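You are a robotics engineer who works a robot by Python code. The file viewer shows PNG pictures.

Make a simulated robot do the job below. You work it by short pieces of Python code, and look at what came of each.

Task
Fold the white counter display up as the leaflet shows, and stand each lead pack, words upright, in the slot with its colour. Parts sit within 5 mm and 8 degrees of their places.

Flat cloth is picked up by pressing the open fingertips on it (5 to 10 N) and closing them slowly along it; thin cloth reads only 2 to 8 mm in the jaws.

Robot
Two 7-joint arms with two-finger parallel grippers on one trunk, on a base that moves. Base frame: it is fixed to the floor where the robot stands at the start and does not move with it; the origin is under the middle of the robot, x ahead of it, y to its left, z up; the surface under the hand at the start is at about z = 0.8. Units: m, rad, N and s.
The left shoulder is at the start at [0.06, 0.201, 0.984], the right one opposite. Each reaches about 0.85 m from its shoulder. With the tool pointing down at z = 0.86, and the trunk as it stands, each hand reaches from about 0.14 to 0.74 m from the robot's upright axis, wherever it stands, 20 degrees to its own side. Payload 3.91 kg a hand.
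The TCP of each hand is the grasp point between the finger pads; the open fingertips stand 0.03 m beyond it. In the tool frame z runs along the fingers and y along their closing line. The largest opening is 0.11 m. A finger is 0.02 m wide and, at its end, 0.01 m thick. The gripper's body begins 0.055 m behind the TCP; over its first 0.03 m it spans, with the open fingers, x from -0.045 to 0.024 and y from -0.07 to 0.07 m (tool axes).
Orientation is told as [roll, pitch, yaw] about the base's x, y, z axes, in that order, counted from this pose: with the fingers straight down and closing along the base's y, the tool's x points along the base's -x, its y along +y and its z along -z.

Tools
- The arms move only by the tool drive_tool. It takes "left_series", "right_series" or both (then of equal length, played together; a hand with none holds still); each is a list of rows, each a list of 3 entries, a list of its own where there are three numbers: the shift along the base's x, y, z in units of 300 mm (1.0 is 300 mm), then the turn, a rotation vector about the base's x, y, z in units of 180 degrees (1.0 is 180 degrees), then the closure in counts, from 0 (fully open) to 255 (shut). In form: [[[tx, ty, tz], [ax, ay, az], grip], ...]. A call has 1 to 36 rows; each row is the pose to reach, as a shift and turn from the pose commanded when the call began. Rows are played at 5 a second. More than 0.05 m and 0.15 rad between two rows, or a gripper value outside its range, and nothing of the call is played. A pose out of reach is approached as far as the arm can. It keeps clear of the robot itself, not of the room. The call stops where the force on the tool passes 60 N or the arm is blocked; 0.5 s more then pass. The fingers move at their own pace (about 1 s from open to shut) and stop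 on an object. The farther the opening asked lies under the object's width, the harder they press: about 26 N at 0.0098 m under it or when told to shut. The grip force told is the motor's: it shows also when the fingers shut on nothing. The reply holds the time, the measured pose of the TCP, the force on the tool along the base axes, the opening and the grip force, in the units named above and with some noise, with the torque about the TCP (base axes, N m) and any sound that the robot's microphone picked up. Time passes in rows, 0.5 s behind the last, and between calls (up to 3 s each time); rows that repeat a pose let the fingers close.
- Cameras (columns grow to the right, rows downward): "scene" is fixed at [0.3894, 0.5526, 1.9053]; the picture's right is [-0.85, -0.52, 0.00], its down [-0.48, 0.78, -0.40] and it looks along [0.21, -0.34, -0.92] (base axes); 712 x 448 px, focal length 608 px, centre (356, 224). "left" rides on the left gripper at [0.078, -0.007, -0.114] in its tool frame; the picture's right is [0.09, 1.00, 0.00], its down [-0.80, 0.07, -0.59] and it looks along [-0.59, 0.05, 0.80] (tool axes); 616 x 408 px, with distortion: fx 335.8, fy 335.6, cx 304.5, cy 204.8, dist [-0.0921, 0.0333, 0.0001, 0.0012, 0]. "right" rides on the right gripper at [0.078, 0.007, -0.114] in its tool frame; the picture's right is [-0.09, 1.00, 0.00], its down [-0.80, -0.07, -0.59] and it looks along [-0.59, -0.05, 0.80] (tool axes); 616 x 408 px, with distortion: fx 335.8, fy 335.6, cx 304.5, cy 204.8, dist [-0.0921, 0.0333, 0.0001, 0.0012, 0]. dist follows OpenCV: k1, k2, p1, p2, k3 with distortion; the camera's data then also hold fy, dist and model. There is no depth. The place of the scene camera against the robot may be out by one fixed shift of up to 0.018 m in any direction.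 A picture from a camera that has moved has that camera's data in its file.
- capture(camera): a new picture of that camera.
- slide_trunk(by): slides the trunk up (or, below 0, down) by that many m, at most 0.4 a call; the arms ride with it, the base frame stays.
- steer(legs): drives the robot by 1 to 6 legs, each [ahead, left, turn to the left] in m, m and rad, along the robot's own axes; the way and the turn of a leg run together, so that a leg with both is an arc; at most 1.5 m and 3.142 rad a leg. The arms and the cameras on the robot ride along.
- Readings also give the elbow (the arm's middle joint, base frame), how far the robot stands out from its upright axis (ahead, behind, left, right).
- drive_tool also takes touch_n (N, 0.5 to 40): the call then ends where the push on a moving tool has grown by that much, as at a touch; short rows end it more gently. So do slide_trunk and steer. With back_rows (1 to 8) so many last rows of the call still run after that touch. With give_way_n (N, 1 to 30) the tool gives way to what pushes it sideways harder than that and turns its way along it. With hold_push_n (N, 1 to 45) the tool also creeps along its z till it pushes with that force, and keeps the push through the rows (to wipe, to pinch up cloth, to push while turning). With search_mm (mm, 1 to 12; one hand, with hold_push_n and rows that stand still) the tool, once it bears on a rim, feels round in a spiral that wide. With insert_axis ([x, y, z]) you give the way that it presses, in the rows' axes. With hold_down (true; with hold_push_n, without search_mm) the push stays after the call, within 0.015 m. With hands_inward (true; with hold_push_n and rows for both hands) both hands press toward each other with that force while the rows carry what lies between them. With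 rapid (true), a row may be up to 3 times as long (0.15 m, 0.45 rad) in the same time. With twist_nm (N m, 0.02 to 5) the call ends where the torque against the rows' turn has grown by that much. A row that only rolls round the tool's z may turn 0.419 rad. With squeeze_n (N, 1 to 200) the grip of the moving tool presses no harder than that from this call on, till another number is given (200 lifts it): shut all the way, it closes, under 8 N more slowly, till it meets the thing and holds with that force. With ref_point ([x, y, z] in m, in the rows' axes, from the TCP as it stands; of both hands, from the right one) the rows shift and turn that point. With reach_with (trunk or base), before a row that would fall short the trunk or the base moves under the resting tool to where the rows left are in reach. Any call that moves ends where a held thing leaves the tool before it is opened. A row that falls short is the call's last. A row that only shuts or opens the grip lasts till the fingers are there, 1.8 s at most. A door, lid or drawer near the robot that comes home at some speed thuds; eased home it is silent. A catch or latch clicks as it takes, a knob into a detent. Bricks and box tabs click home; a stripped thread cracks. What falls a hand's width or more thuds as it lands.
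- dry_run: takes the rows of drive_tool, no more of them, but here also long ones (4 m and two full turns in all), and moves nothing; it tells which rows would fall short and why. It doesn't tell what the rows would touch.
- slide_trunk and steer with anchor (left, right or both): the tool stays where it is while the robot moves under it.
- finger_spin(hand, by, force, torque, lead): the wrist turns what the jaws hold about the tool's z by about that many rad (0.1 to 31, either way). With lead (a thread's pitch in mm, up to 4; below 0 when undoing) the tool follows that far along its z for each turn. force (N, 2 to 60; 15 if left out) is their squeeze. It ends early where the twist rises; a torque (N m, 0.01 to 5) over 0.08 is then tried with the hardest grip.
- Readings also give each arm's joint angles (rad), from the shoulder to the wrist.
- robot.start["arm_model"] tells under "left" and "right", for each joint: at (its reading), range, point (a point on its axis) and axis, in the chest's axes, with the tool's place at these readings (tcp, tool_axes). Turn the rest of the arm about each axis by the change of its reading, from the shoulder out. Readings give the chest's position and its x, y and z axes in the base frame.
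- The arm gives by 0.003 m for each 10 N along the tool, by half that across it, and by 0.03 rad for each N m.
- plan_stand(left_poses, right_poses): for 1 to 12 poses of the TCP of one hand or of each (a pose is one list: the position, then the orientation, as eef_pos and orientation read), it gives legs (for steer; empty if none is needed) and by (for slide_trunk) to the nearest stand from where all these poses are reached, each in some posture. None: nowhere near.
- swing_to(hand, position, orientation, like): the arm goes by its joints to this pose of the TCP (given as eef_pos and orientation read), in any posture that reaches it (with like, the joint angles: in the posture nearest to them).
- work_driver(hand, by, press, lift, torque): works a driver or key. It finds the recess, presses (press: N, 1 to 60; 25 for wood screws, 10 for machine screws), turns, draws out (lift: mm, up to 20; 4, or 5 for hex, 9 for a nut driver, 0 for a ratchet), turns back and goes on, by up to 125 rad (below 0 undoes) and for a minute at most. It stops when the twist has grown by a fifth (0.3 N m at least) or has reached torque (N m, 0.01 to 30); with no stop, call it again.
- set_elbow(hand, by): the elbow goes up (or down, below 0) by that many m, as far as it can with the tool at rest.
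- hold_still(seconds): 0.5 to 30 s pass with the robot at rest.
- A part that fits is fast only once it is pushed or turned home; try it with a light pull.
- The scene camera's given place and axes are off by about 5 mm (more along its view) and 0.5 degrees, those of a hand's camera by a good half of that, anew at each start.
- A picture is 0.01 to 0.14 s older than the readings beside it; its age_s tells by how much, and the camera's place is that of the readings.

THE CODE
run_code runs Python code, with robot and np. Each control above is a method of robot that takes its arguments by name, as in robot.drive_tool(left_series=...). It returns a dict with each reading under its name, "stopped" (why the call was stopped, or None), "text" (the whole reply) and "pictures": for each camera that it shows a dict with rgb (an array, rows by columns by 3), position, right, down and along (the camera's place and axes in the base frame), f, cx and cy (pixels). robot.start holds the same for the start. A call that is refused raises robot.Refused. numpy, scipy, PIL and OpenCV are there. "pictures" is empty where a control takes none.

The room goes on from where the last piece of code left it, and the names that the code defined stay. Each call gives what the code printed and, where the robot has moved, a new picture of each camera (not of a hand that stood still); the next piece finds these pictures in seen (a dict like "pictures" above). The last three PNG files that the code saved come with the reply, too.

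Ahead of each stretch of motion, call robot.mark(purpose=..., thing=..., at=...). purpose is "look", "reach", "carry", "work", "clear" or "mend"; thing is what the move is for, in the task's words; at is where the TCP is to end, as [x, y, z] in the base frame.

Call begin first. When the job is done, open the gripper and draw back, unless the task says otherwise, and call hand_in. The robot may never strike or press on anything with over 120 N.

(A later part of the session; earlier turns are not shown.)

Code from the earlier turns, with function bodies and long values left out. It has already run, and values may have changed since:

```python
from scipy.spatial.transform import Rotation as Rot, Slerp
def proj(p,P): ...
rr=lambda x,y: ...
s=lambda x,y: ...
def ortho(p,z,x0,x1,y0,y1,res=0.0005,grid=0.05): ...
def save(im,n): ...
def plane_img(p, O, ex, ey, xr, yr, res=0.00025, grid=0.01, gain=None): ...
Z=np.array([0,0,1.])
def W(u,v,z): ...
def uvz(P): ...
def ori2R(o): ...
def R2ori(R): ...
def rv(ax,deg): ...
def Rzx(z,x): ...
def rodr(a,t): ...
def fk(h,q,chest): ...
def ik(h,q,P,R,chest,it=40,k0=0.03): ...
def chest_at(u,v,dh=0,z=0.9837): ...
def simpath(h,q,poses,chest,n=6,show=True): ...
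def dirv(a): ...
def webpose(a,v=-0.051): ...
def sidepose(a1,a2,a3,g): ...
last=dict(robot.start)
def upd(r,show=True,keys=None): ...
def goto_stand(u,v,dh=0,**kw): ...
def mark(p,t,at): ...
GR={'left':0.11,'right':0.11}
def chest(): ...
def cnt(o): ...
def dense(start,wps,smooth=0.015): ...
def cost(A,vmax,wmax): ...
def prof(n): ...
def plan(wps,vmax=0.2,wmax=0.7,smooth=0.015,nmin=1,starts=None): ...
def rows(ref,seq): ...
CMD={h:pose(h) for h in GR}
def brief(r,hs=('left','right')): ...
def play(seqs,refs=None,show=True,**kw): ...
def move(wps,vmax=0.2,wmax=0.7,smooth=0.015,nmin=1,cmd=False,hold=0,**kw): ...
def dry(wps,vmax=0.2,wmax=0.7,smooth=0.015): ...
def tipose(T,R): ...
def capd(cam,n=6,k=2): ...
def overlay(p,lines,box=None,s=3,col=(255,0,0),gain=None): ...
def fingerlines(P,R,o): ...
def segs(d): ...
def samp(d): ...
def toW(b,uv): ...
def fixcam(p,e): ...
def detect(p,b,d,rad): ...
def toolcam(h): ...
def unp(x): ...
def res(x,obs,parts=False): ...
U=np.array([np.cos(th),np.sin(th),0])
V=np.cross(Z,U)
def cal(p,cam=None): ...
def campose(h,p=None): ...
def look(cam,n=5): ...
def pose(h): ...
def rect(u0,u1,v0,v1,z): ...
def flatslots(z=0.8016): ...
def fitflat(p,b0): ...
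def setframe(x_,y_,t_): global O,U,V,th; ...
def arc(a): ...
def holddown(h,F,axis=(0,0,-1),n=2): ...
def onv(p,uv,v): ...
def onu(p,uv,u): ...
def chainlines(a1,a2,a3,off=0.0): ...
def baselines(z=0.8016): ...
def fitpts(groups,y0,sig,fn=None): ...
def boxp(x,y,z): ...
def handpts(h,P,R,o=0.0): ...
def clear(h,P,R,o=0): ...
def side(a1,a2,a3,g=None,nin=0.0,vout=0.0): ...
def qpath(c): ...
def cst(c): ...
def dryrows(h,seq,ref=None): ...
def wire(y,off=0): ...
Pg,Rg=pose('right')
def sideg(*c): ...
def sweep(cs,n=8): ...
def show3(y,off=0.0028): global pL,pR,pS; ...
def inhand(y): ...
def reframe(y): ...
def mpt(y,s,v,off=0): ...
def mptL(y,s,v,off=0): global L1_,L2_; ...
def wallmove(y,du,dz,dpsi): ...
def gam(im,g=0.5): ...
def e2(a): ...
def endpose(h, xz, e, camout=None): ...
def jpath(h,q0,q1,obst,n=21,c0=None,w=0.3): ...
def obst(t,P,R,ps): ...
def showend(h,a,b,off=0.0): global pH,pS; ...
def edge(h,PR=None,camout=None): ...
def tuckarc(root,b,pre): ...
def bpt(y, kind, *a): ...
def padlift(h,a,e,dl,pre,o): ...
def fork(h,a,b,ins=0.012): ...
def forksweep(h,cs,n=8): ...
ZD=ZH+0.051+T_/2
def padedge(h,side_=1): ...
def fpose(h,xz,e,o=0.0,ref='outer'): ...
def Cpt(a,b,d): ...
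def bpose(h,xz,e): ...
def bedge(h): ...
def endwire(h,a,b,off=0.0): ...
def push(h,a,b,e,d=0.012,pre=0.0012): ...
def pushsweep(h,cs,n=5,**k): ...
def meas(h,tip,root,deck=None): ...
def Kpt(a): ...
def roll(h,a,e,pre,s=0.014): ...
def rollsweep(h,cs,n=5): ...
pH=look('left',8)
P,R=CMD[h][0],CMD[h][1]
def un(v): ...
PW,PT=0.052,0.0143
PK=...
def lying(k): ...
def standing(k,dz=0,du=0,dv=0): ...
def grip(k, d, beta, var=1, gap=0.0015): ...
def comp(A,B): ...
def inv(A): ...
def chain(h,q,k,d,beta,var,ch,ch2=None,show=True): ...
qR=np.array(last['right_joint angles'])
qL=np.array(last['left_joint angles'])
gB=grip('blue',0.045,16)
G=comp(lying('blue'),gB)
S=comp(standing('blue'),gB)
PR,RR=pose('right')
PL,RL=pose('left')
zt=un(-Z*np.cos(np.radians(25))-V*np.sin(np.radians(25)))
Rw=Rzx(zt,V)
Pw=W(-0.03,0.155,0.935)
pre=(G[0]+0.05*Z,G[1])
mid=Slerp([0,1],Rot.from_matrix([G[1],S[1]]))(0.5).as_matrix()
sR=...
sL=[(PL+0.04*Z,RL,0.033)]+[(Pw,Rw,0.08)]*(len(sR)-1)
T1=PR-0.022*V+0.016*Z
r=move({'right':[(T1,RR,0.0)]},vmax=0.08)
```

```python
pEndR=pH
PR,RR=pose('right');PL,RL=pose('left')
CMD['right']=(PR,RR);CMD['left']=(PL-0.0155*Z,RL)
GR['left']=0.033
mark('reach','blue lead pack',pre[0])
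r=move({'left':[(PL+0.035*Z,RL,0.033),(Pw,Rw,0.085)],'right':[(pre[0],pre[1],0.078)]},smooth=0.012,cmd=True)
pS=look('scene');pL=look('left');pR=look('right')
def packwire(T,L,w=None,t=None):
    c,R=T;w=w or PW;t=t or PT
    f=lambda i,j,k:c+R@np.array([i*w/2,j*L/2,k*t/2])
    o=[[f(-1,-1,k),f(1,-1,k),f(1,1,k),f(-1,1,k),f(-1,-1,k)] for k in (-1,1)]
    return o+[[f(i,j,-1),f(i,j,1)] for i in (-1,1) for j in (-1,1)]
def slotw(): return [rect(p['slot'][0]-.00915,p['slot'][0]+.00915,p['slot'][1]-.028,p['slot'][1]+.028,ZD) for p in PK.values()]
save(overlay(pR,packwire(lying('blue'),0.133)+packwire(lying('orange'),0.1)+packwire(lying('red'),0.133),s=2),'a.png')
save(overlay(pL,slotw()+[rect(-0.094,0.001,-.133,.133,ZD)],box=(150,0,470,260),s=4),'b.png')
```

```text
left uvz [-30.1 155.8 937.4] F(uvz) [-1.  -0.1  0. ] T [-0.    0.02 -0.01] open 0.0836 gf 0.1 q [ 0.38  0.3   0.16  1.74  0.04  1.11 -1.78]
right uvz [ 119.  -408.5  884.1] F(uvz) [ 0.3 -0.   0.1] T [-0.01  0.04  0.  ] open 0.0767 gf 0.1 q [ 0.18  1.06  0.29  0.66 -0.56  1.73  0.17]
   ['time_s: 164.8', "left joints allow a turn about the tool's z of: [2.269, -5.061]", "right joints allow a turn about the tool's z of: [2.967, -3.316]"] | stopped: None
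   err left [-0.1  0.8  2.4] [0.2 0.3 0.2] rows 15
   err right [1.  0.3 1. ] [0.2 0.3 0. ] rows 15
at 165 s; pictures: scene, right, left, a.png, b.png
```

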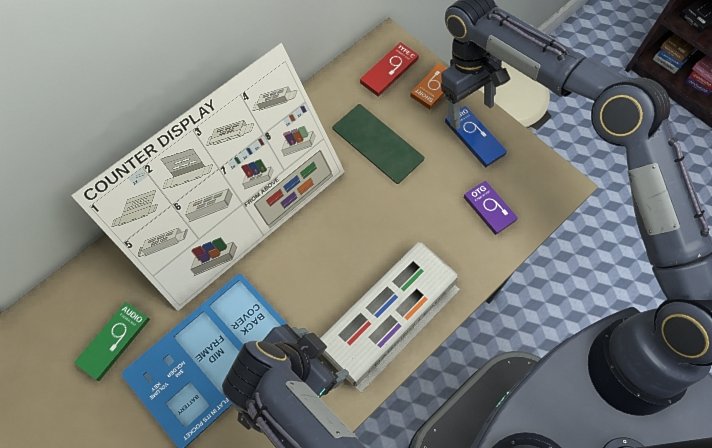

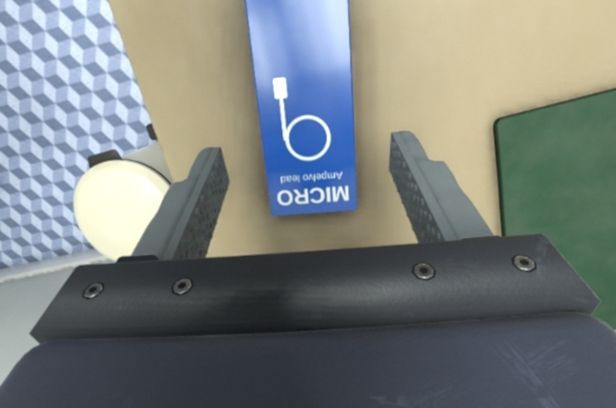

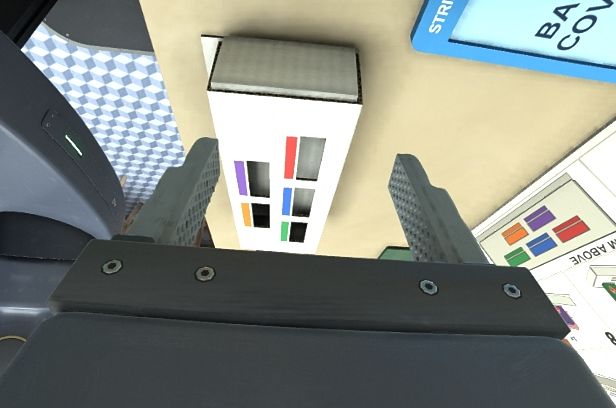

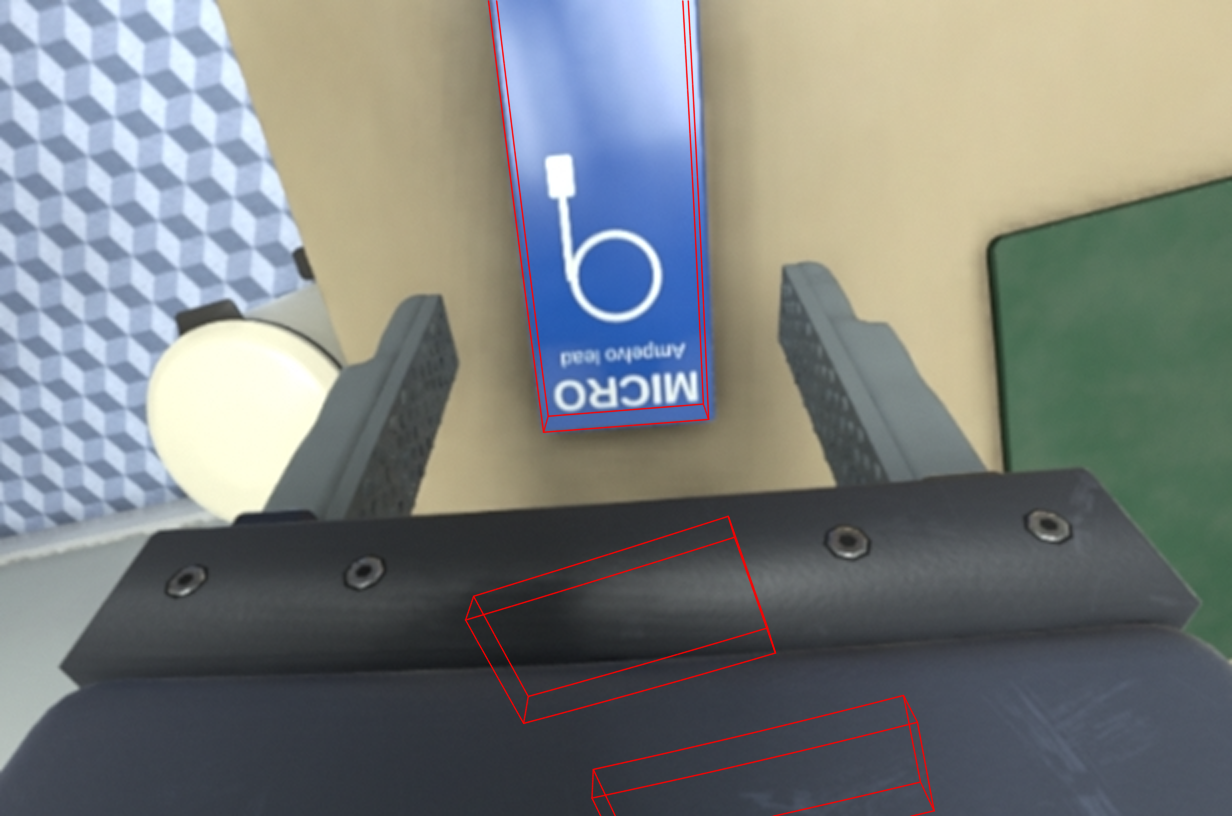

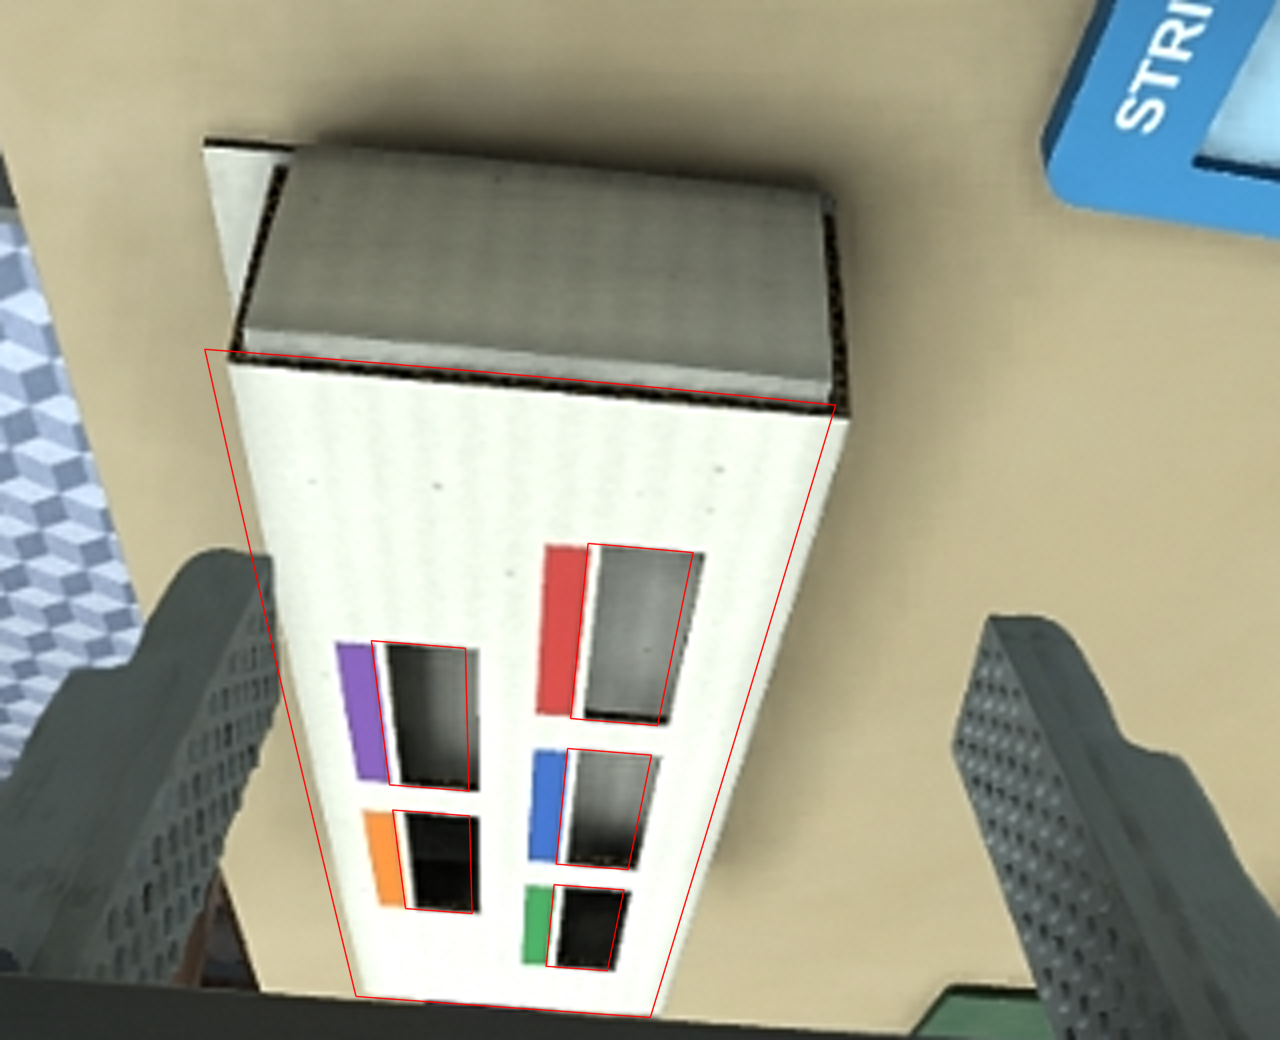

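```python
from scipy.ndimage import map_coordinates, gaussian_filter1d
def edgeoff(p,A,B,nrm,rng=0.005,n=25,mode='col',ends=0.12):
    # offset (m) of the strongest edge along nrm for samples on A-B
    out=[];s=np.arange(-rng,rng,0.00005)
    img=p['rgb'].astype(float)
    for t in np.linspace(ends,1-ends,n):
        P=A+(B-A)*t+s[:,None]*nrm;uv=proj(p,P)-0.5
        if uv.min()<1 or uv[:,0].max()>img.shape[1]-2 or uv[:,1].max()>img.shape[0]-2: continue
        c=np.array([map_coordinates(img[...,k],[uv[:,1],uv[:,0]],order=1) for k in range(3)]).T
        ppx=len(s)/np.linalg.norm(uv[-1]-uv[0])
        g=np.linalg.norm(gaussian_filter1d(c,0.7*ppx,axis=0,order=1,mode='nearest'),axis=1)
        out.append((t,s[g.argmax()]))
    o=np.array(out)
    if len(o)<4: return None
    k=np.abs(o[:,1]-np.median(o[:,1]))<0.0012
    f=np.polyfit(o[k,0],o[k,1],1)
    return np.round(1000*np.array([np.polyval(f,0),np.polyval(f,1),np.median(o[k,1]),np.std(o[k,1]-np.polyval(f,o[k,0]))]),2),int(k.sum())
def packedges(p,k,T=None,t=None,which='LRTB'):
    c,R=T or lying(k);L=PK[k]['L'];t=t or PT
    f=lambda i,j:c+R@np.array([i*PW/2,j*L/2,t-PT/2])
    E={'L':(f(-1,-1),f(-1,1),R[:,0]),'R':(f(1,-1),f(1,1),R[:,0]),'T':(f(-1,1),f(1,1),R[:,1]),'B':(f(-1,-1),f(1,-1),R[:,1])}
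    for w in which: print(k,w,edgeoff(p,*E[w]))
packedges(pR,'blue')
def slotedges(p,ks=None,du=0.002,rng=0.003):
    for k in ks or PK:
        u,v=PK[k]['slot'];u+=du
        o=[]
        for A,B,nr in [((u-.00915,v-.028),(u-.00915,v+.028),U),((u+.00915,v-.028),(u+.00915,v+.028),U),((u-.00915,v-.028),(u+.00915,v-.028),V),((u-.00915,v+.028),(u+.00915,v+.028),V)]:
            e=edgeoff(p,W(*A,ZD),W(*B,ZD),nr,rng=rng);o.append(e[0][2] if e else np.nan)
        print(p['cam'],k,'front,back,right,left',o,'du %.2f dv %.2f'%((o[0]+o[1])/2,(o[2]+o[3])/2),'size %.1f %.1f'%(18.3+o[1]-o[0],56+o[3]-o[2]))
slotedges(pL,rng=0.002);slotedges(pS,rng=0.0025)
save(plane_img(pS,W(0,0,ZD),-V,U,(-0.15,0.15),(-0.12,0.02),res=0.0002),'a.png')
save(plane_img(pL,W(0,0,ZD),-V,U,(-0.15,0.15),(-0.12,0.02),res=0.0002),'b.png')
c,R=lying('blue')
save(plane_img(pR,c+Z*PT/2,R[:,0],R[:,1],(-0.05,0.05),(-0.07,0.08),res=0.0002),'c.png')
pS_empty,pL_empty=pS,pL
```

```text
blue L (array([-1.54, -2.24, -2.  ,  0.21]), 23)
blue R (array([-1.2 ,  0.42, -0.2 ,  0.14]), 25)
blue T (array([0.42, 0.04, 0.25, 0.05]), 25)
blue B None
left red front,back,right,left [np.float64(-1.45), np.float64(0.35), np.float64(0.05), np.float64(0.1)] du -0.55 dv 0.08 size 20.1 56.1
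left orange front,back,right,left [np.float64(0.85), np.float64(0.2), np.float64(0.1), np.float64(-0.25)] du 0.53 dv -0.07 size 17.6 55.6
left blue front,back,right,left [np.float64(0.55), np.float64(0.2), np.float64(0.15), np.float64(-0.0)] du 0.38 dv 0.07 size 17.9 55.9
left purple front,back,right,left [np.float64(0.7), np.float64(0.55), np.float64(0.1), np.float64(-0.05)] du 0.62 dv 0.03 size 18.2 55.9
left green front,back,right,left [np.float64(0.8), np.float64(0.1), np.float64(0.1), np.float64(-0.35)] du 0.45 dv -0.12 size 17.6 55.5
scene red front,back,right,left [np.float64(0.25), np.float64(-0.55), np.float64(1.4), np.float64(1.2)] du -0.15 dv 1.30 size 17.5 55.8
scene orange front,back,right,left [np.float64(0.1), np.float64(-0.35), np.float64(1.4), np.float64(1.25)] du -0.12 dv 1.32 size 17.8 55.9
scene blue front,back,right,left [np.float64(0.3), np.float64(-0.55), np.float64(1.35), np.float64(1.25)] du -0.13 dv 1.30 size 17.4 55.9
scene purple front,back,right,left [np.float64(0.25), np.float64(-0.45), np.float64(1.3), np.float64(1.2)] du -0.10 dv 1.25 size 17.6 55.9
scene green front,back,right,left [np.float64(0.45), np.float64(-0.8), np.float64(1.4), np.float64(1.15)] du -0.18 dv 1.27 size 17.1 55.8
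at 165 s; pictures: a.png, b.png, c.png
```

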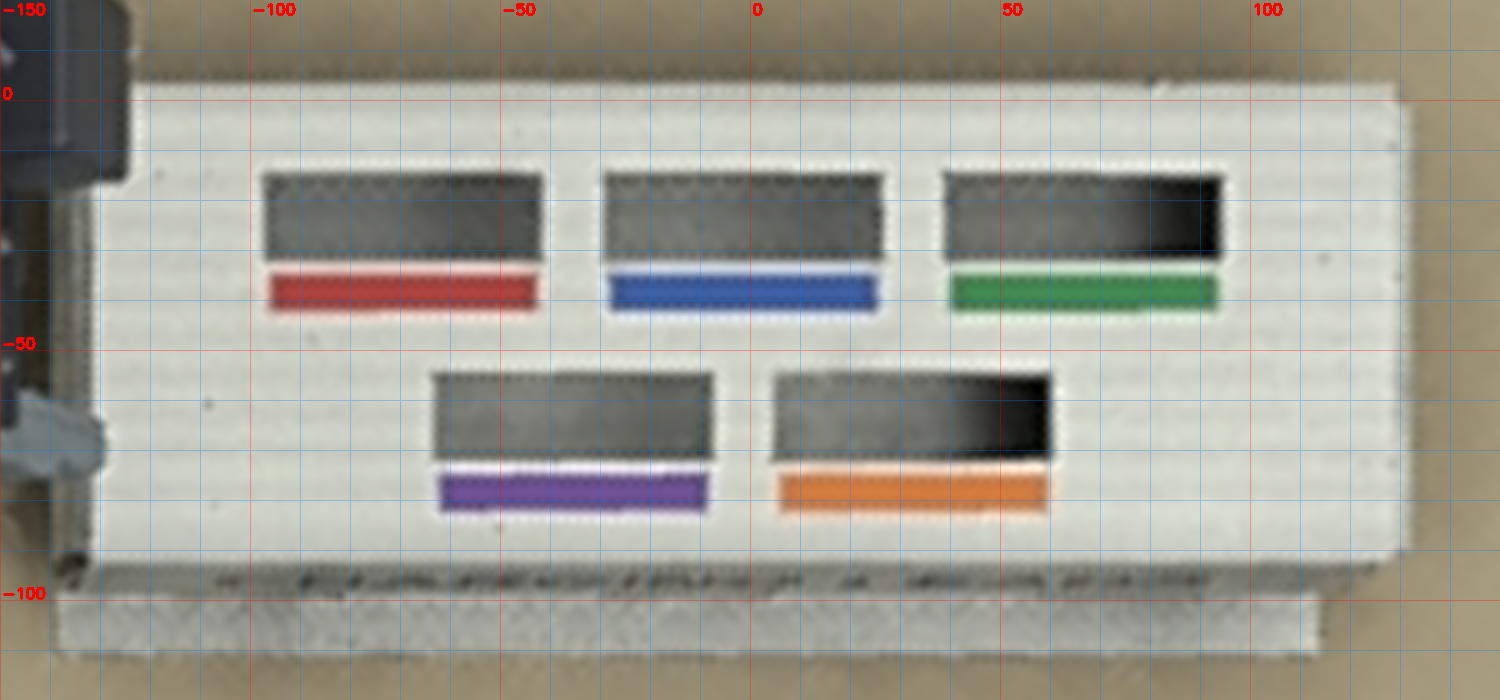

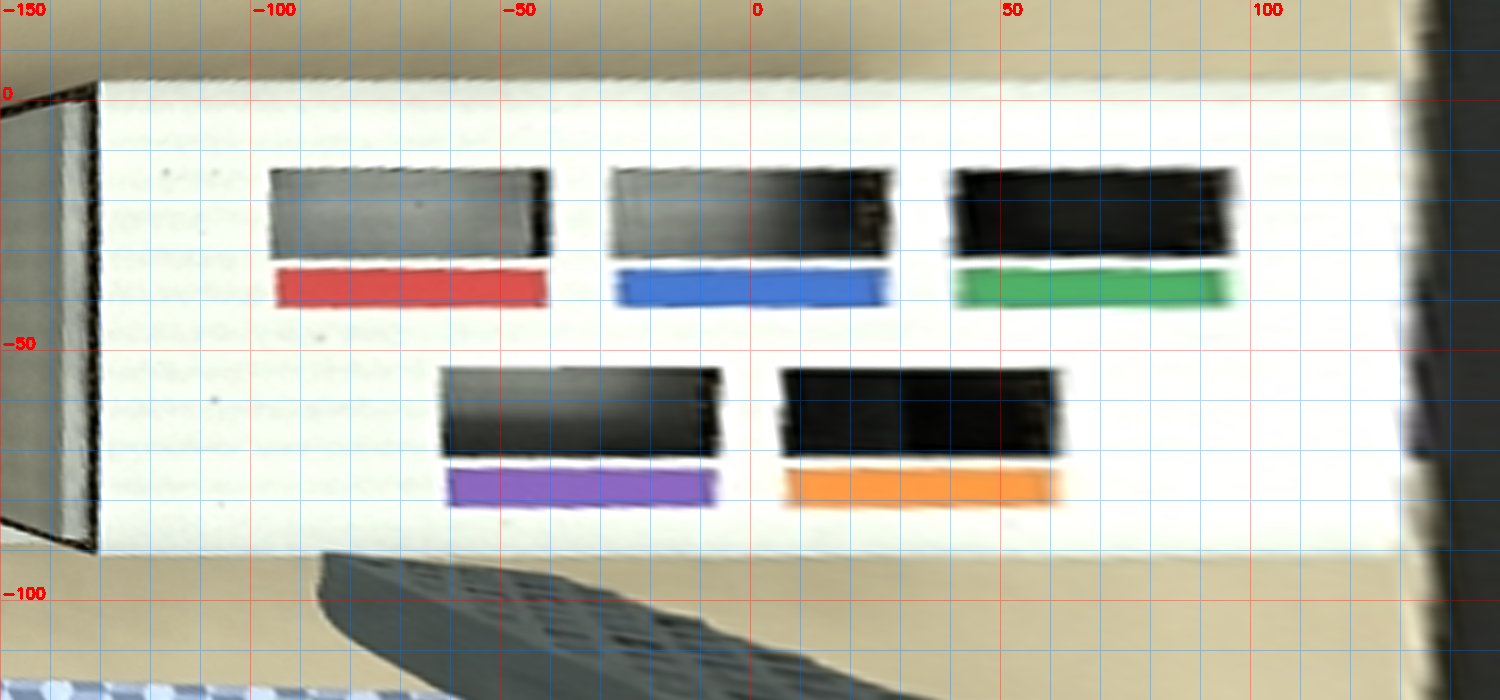

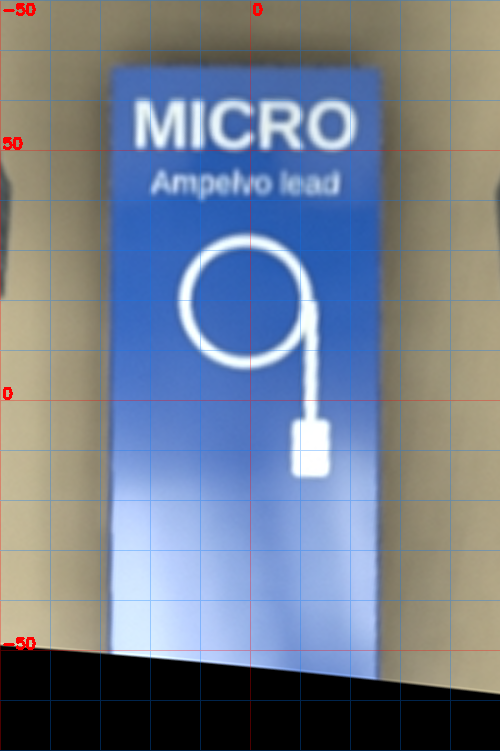

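```python
def mpose(h,n=10):
    Ps=[];Rs=[]
    for i in range(n):
        r=robot.capture(camera=h);Ps.append(r[h+'_eef_pos']);Rs.append(ori2R(r[h+'_orientation']))
    return np.mean(Ps,0),Rot.from_matrix(Rs).mean().as_matrix(),np.std(Ps,0)
P,R,sd=mpose('right');print(uvz(P),sd)
PK['blue']['c']=PK['blue']['c']-0.001*lying('blue')[1][:2,0]
PW,PT=0.054,0.0155
for k in PK: PK[k]['slot']=(PK[k]['slot'][0]+0.0022,PK[k]['slot'][1]+0.0006)
gB=grip('blue',0.045,16);G=comp(lying('blue'),gB)
CMD['right']=(P,R)
s=plan({'right':[(G[0],G[1],0.070)]},vmax=0.08,starts={'right':(P,R)})
s['right']+=[(G[0],G[1],0.070),(G[0],G[1],0.0)]
mark('reach','blue lead pack',G[0])
r=play(s,{'right':(P,R)},squeeze_n=20)
pR=look('right');Pg,Rg,sd=mpose('right');print(uvz(Pg),uvz(G[0]))
packedges(pR,'blue',which='LRT')
save(overlay(pR,packwire(lying('blue'),0.133),s=2),'a.png')
```

```text
Traceback (most recent call last):
  File "code81", line 6, in <module>
    P,R,sd=mpose('right');print(uvz(P),sd)
           ~~~~~^^^^^^^^^
  File "code81", line 4, in mpose
    r=robot.capture(camera=h);Ps.append(r[h+'_eef_pos']);Rs.append(ori2R(r[h+'_orientation']))
                                        ~^^^^^^^^^^^^^^
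KeyError: 'right_eef_pos'
at 165 s; pictures: none, as the robot has not moved
```

```python
r=robot.capture(camera='right');print(r.keys());print(r['text'])
A=[robot.capture(camera='right')['pictures']['right'] for i in range(8)]
print(np.std([a['position'] for a in A],0),np.std([a['along'] for a in A],0))
print({k:v for k,v in A[0].items() if k!='rgb'})
P,R=pose('right');print(R.T@(np.mean([a['position'] for a in A],0)-P))
```

```text
dict_keys(['stopped', 'text', 'taken', 'pictures'])
taken
[0. 0. 0.] [0. 0. 0.]
{'position': array([ 0.5229, -0.138 ,  1.0156]), 'right': array([ 0.4743,  0.8801, -0.0222]), 'down': array([ 0.8296, -0.4383,  0.3459]), 'along': array([ 0.2947, -0.1823, -0.938 ]), 'f': 335.8, 'cx': 304.5, 'cy': 204.8, 'fy': 335.6, 'dist': array([-0.0921,  0.0333,  0.0001,  0.0012,  0.    ]), 'model': 'radial', 'age_s': 0.034}
[ 0.0784  0.0075 -0.1141]
at 165 s; pictures: none, as the robot has not moved
```

```python
P,R=pose('right')
PK['blue']['c']=PK['blue']['c']-0.001*lying('blue')[1][:2,0]
PW,PT=0.054,0.0155
for k in PK: PK[k]['slot']=(PK[k]['slot'][0]+0.0022,PK[k]['slot'][1]+0.0006)
gB=grip('blue',0.045,16);G=comp(lying('blue'),gB)
s=plan({'right':[(G[0],G[1],0.070)]},vmax=0.08)
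s['right']+=[(G[0],G[1],0.070),(G[0],G[1],0.0)]
mark('reach','blue lead pack',G[0])
r=play(s,squeeze_n=20)
pR=look('right');print(uvz(G[0]))
packedges(pR,'blue',which='LRT')
save(overlay(pR,packwire(lying('blue'),0.133),s=2),'a.png')
```

```text
right uvz [ 117.8 -407.5  832.8] F(uvz) [0.3 0.4 0.4] T [ 0.03 -0.04 -0.01] open 0.0522 gf 17.4 q [ 0.22  1.11  0.31  0.73 -0.6   1.62  0.2 ]
   ['time_s: 167.6', "right joints allow a turn about the tool's z of: [2.967, -3.316]"] | stopped: None
   err right [-0.4  0.3 -0.3] [-0.2  0.2 -0. ] rows 8
[ 0.1182 -0.4078  0.8331]
blue L (array([2.47, 1.75, 2.05, 0.26]), 19)
blue R (array([-1.1 ,  0.72, -0.03,  0.18]), 20)
blue T (array([-3.33, -3.13, -3.2 ,  0.05]), 25)
at 168 s; pictures: scene, right, a.png
```

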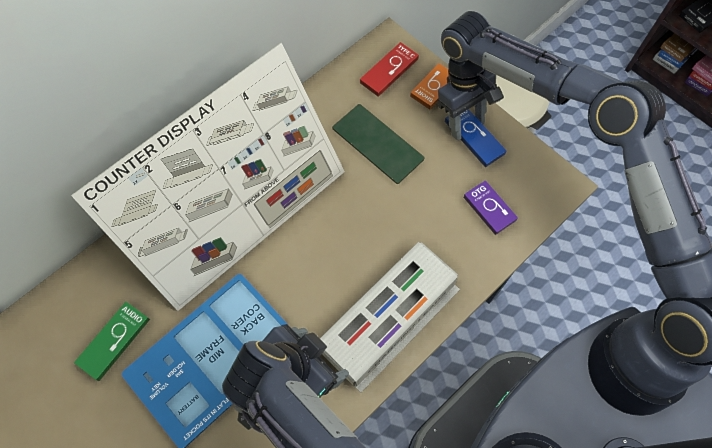

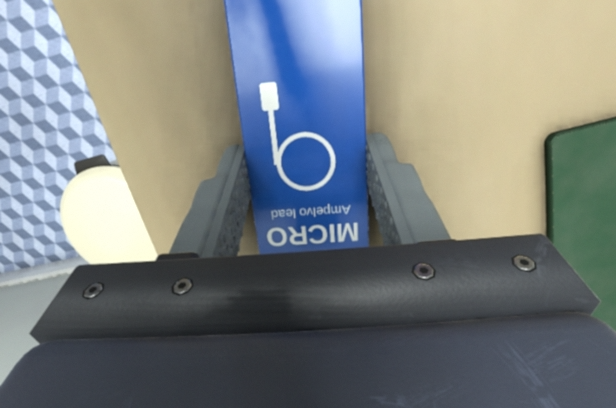

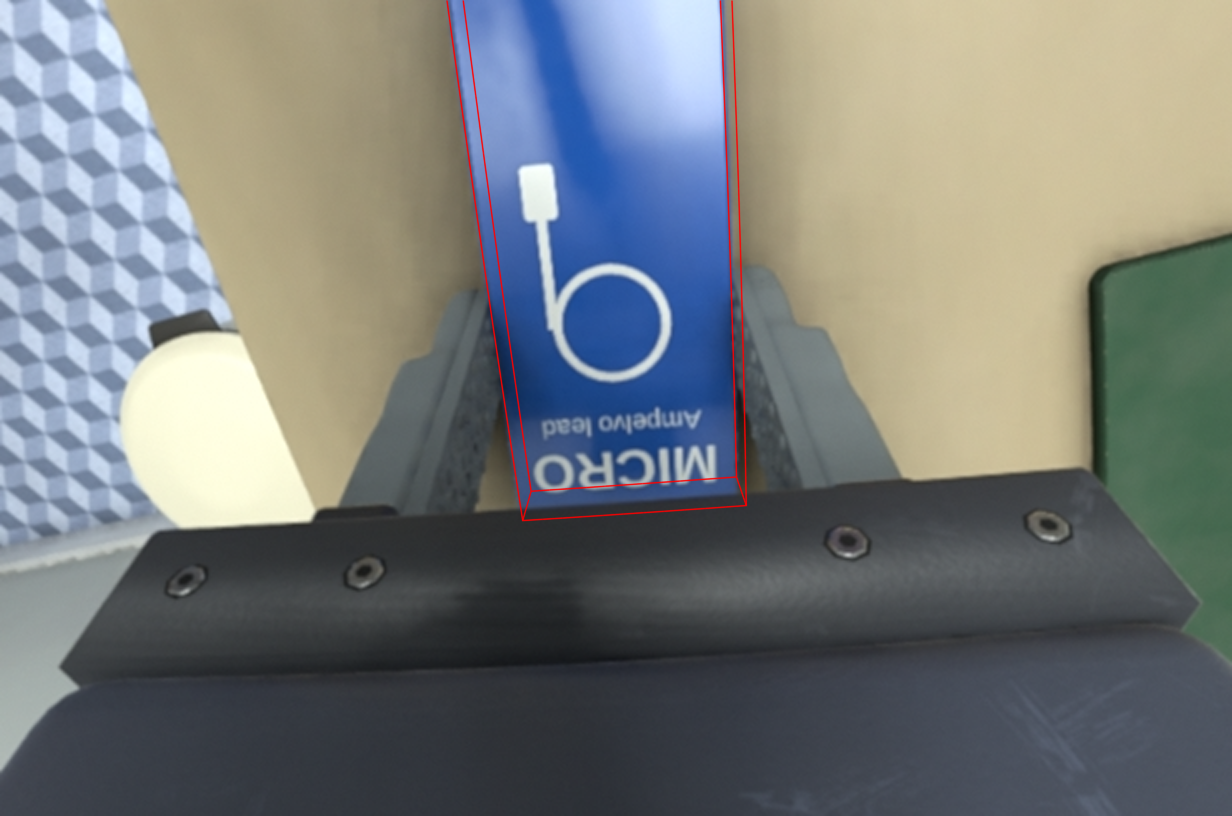

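```python
PW,PT=0.053,0.015
pR_gB=pR
def packpts(T,k):
    c,R=T;return np.array([c+R@np.array([i*PW/2,j*PK[k]['L']/2,l*PT/2]) for i in (-1,1) for j in (-1,1) for l in (-1,1)])
def pathreport(h,seq,k,g,q=None,ch=None,step=2):
    q=np.array(last[h+'_joint angles']) if q is None else q;ch=ch or chest()
    for i,(P,R,o) in enumerate(seq):
        q,ep,er,ps=ik(h,q,P,R,ch,it=20)
        if i%step and i!=len(seq)-1: continue
        pp=packpts(comp((P,R),inv(g)),k) if k else handpts(h,P,R,o)['fing'];lo=pp[pp[:,2].argmin()]
        cm=handpts(h,P,R)['cam'];cl=cm[cm[:,2].argmin()]
        print(i,'tcp',np.round(uvz(P),3),'low',np.round(uvz(lo),3),'cam',np.round(uvz(cl),3),'wr',np.round(uvz(ps[5]),2),'q',np.round(q,2),'%.3f'%(ep+.2*er))
    return q
gB=grip('blue',0.045,16);G=comp(lying('blue'),gB);S=comp(standing('blue'),gB)
P,R=pose('right')
wp={'right':[(P+0.04*Z,R,0.0),((P+S[0])/2+0.115*Z+0.02*U,Slerp([0,1],Rot.from_matrix([R,S[1]]))(0.5).as_matrix(),0.0),(S[0]+0.085*Z,S[1],0.0),(S[0]+0.057*Z,S[1],0.0)]}
s=plan(wp,vmax=0.2,wmax=0.65,smooth=0.012)
q=pathreport('right',s['right'],'blue',gB)
r=robot.dry_run(right_series=rows(pose('right'),s['right']));print(r['text'])
```

```text
0 tcp [ 0.118 -0.407  0.843] low [ 0.158 -0.388  0.81 ] cam [ 0.093 -0.377  0.956] wr [ 0.17 -0.42  1.04] q [ 0.22  1.1   0.3   0.72 -0.58  1.64  0.19] 0.000
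2 tcp [ 0.107 -0.372  0.891] low [ 0.013 -0.384  0.846] cam [ 0.061 -0.377  0.999] wr [ 0.14 -0.38  1.09] q [ 0.17  0.9   0.31  0.98 -0.56  1.48  0.3 ] 0.000
4 tcp [ 0.087 -0.308  0.926] low [ 0.007 -0.322  0.859] cam [-0.027 -0.305  1.014] wr [ 0.07 -0.31  1.13] q [ 0.08  0.68  0.32  1.35 -0.61  1.16  0.5 ] 0.000
6 tcp [ 0.067 -0.243  0.96 ] low [ 0.006 -0.26   0.876] cam [-0.065 -0.241  1.018] wr [-0.   -0.24  1.15] q [-0.08  0.53  0.31  1.61 -0.75  0.92  0.77] 0.000
8 tcp [ 0.042 -0.178  0.981] low [ 0.004 -0.198  0.885] cam [-0.1   -0.179  1.005] wr [-0.07 -0.17  1.15] q [-0.33  0.45  0.22  1.81 -1.06  0.75  1.2 ] 0.000
10 tcp [ 0.009 -0.113  0.982] low [-0.003 -0.136  0.88 ] cam [-0.135 -0.117  0.97 ] wr [-0.15 -0.11  1.12] q [-0.65  0.49  0.09  1.98 -1.52  0.75  1.81] 0.000
12 tcp [-0.024 -0.048  0.983] low [-0.01  -0.073  0.882] cam [-0.16  -0.056  0.936] wr [-0.21 -0.05  1.08] q [-0.87  0.63  0.09  2.04 -1.82  1.    2.24] 0.000
14 tcp [-0.048  0.     0.966] low [-0.015 -0.026  0.87 ] cam [-0.173 -0.011  0.895] wr [-0.25  0.    1.02] q [-1.    0.82  0.09  2.02 -1.94  1.23  2.46] 0.000
15 tcp [-0.048  0.001  0.956] low [-0.015  0.027  0.86 ] cam [-0.173 -0.01   0.884] wr [-0.25  0.    1.01] q [-1.    0.85  0.08  2.02 -1.96  1.24  2.5 ] 0.000
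every row is in reach
at 168 s; pictures: scene
```

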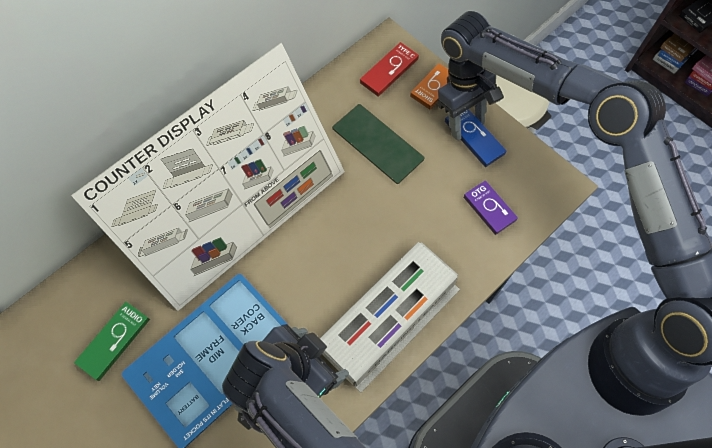

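```python
mark('carry','blue lead pack',S[0])
r=move(wp,vmax=0.15,wmax=0.5,smooth=0.012)
pS=look('scene');pL=look('left');pR=look('right')
T=comp(pose('right'),inv(gB))
print(uvz(T[0]-T[1][:,1]*0.0665))
save(overlay(pL,packwire(T,0.133)+slotw(),box=(230,130,370,260),s=7),'a.png')
save(overlay(pS,packwire(T,0.133)+slotw(),box=(330,240,460,370),s=7),'b.png')
save(np.hstack([pR_gB['rgb'][:260,180:440],pR['rgb'][:260,180:440]]).repeat(3,0).repeat(3,1),'c.png')
```

```text
right uvz [-49.8   1.3 955.9] F(uvz) [-0.3  0.5 -0.1] T [-0.03  0.   -0.04] open 0.0522 gf 17.1 q [-0.89  0.87  0.22  2.02 -1.99  1.32  2.46]
   ['time_s: 172.4', "right joints allow a turn about the tool's z of: [1.047, -5.585]"] | stopped: None
   err right [-1.4  0.7  0. ] [-0.1 -0.   0.1] rows 20
[-0.0241  0.0012  0.8597]
at 172 s; pictures: scene, right, a.png, b.png, c.png
```

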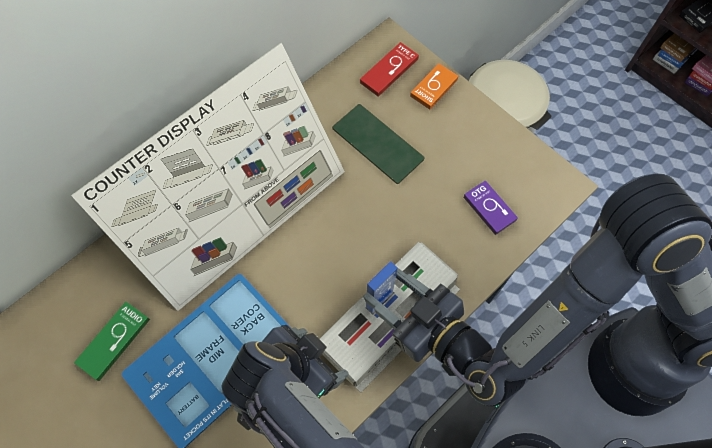

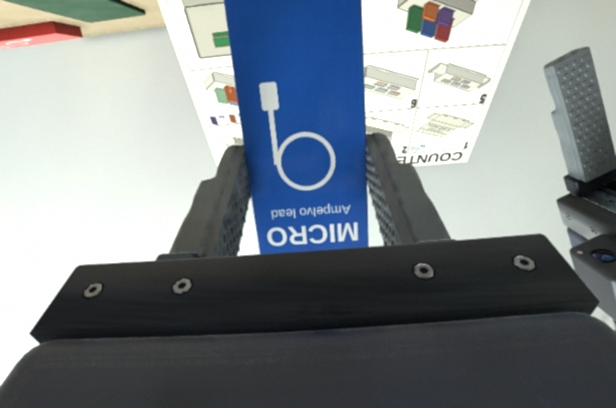

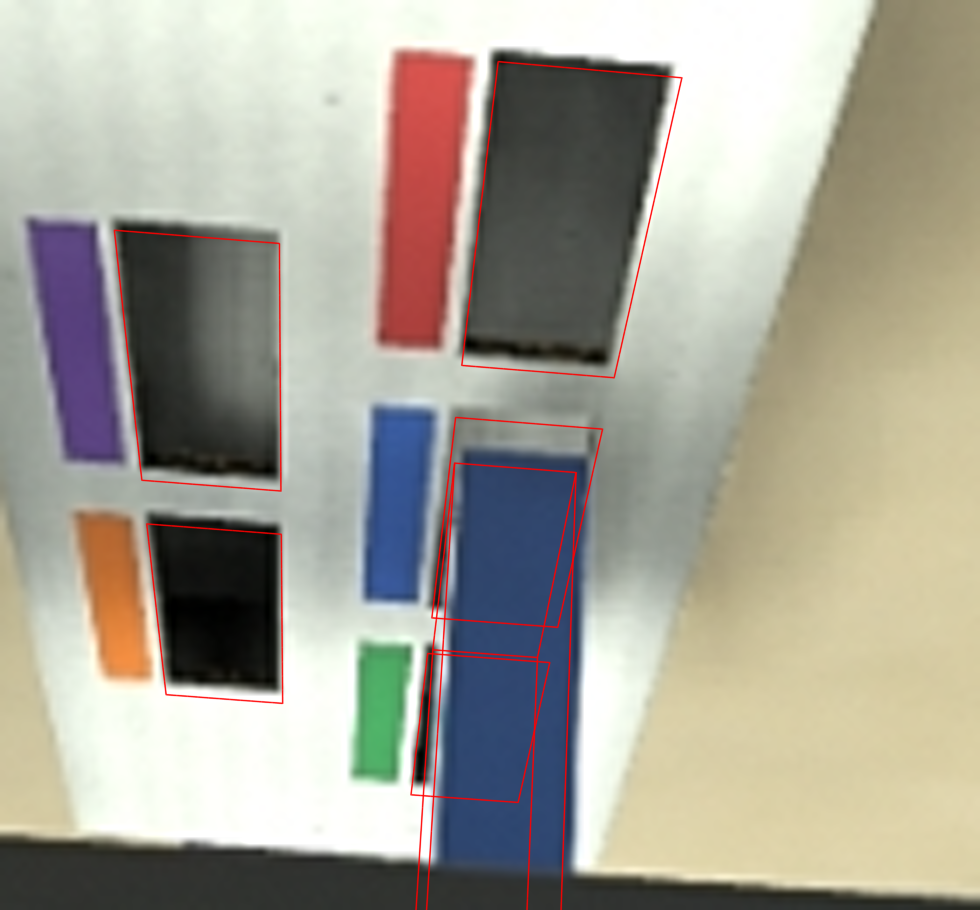

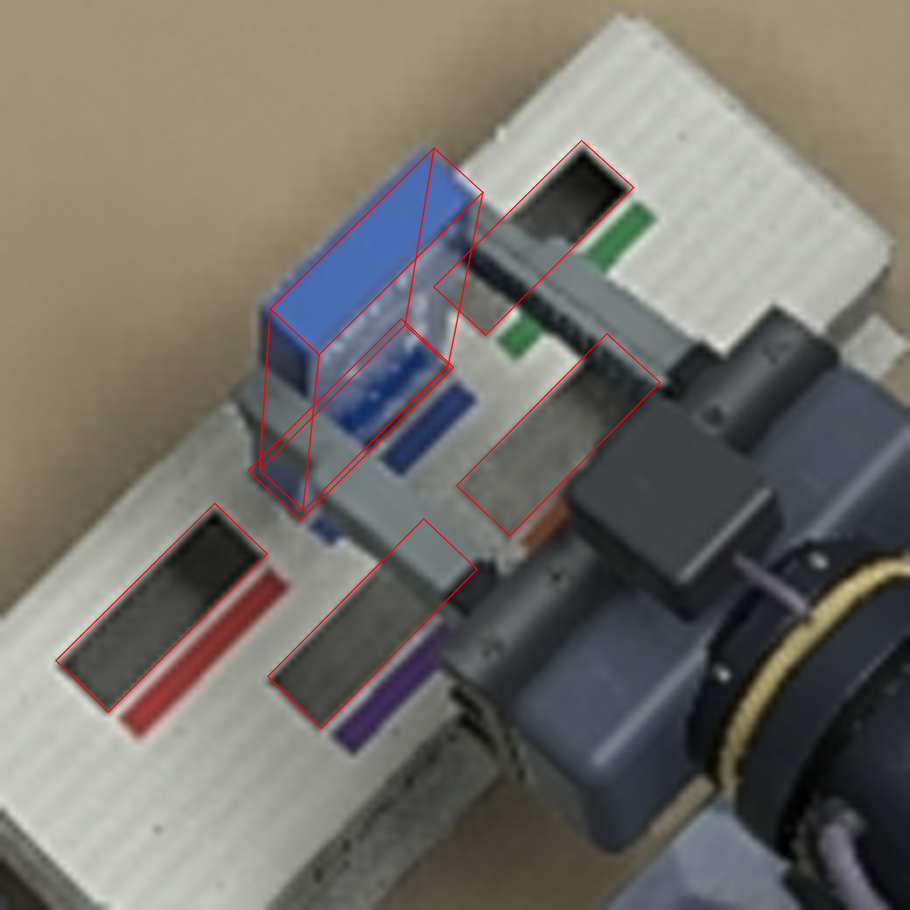

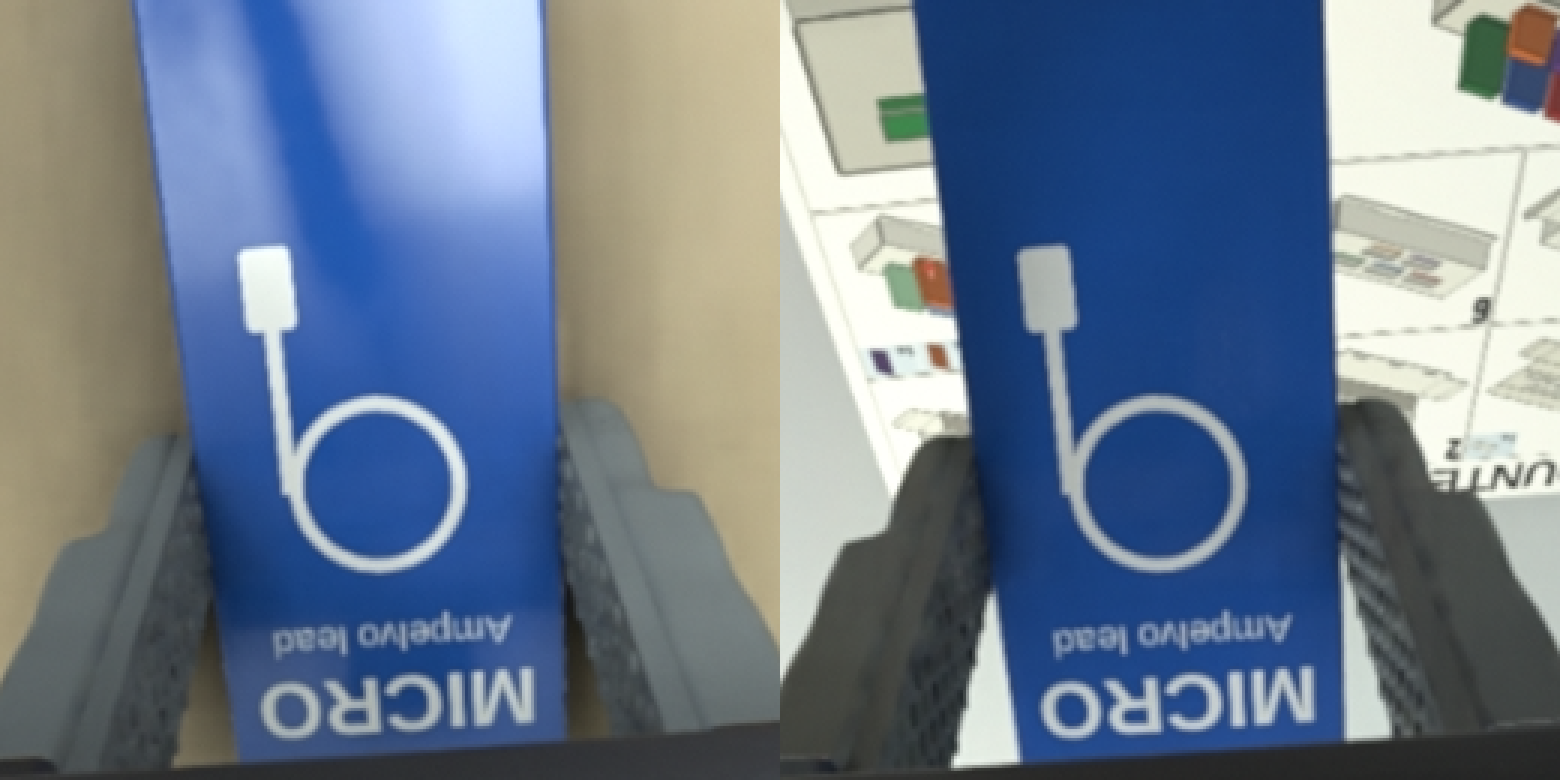

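```python
def insert(h,du,dv,h0,extra=0.002,touch=3):
    # h0: height of the pack's foot over the deck now
    P,R=CMD[h];tot=h0+(ZD-0.8026)+extra
    zs=[];z=0
    while z<tot-1e-6:
        if z<h0-0.003: st=0.003
        elif z<h0+0.003: st=0.002
        elif z<tot-0.009: st=0.005
        else: st=0.0015
        z=min(tot,z+st);zs.append(z)
    seq=[(P+(du*U+dv*V)*min(1,(i+1)/1.0)-z*Z,R,0.0) for i,z in enumerate(zs)]
    return play({h:seq},{h:(P,R)},touch_n=touch)
mark('carry','blue lead pack',S[0])
r=insert('right',-0.0005,-0.0005,0.006)
print(uvz(S[0]))
pS=look('scene');pL=look('left')
T=comp(pose('right'),inv(gB))
save(overlay(pL,packwire(T,0.133)+slotw(),box=(230,130,370,260),s=7),'a.png')
save(overlay(pS,packwire(T,0.133)+slotw(),box=(330,240,460,370),s=7),'b.png')
```

```text
right uvz [-48.6  -0.7 899.2] F(uvz) [0.1 0.1 0.1] T [-0.01 -0.    0.01] open 0.0522 gf 17.5 q [-0.88  1.02  0.18  2.03 -2.08  1.38  2.61]
   ['time_s: 176.3', "right joints allow a turn about the tool's z of: [1.047, -5.934]", "stopped in row 17 (right hand): the force on the tool changed by as much as was asked; the commanded pose now lies on the row's line, as far along as the tool got"] | stopped: stopped in row 17 (right hand): the force on the tool changed by as much as was asked; the commanded pose now lies on the row's line, as far along as the tool got
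   err right [ 0.3 -0.8  2.3] [-0.1  0.   0.1] rows 17
[-0.0484  0.0006  0.8989]
at 176 s; pictures: scene, right, a.png, b.png
```

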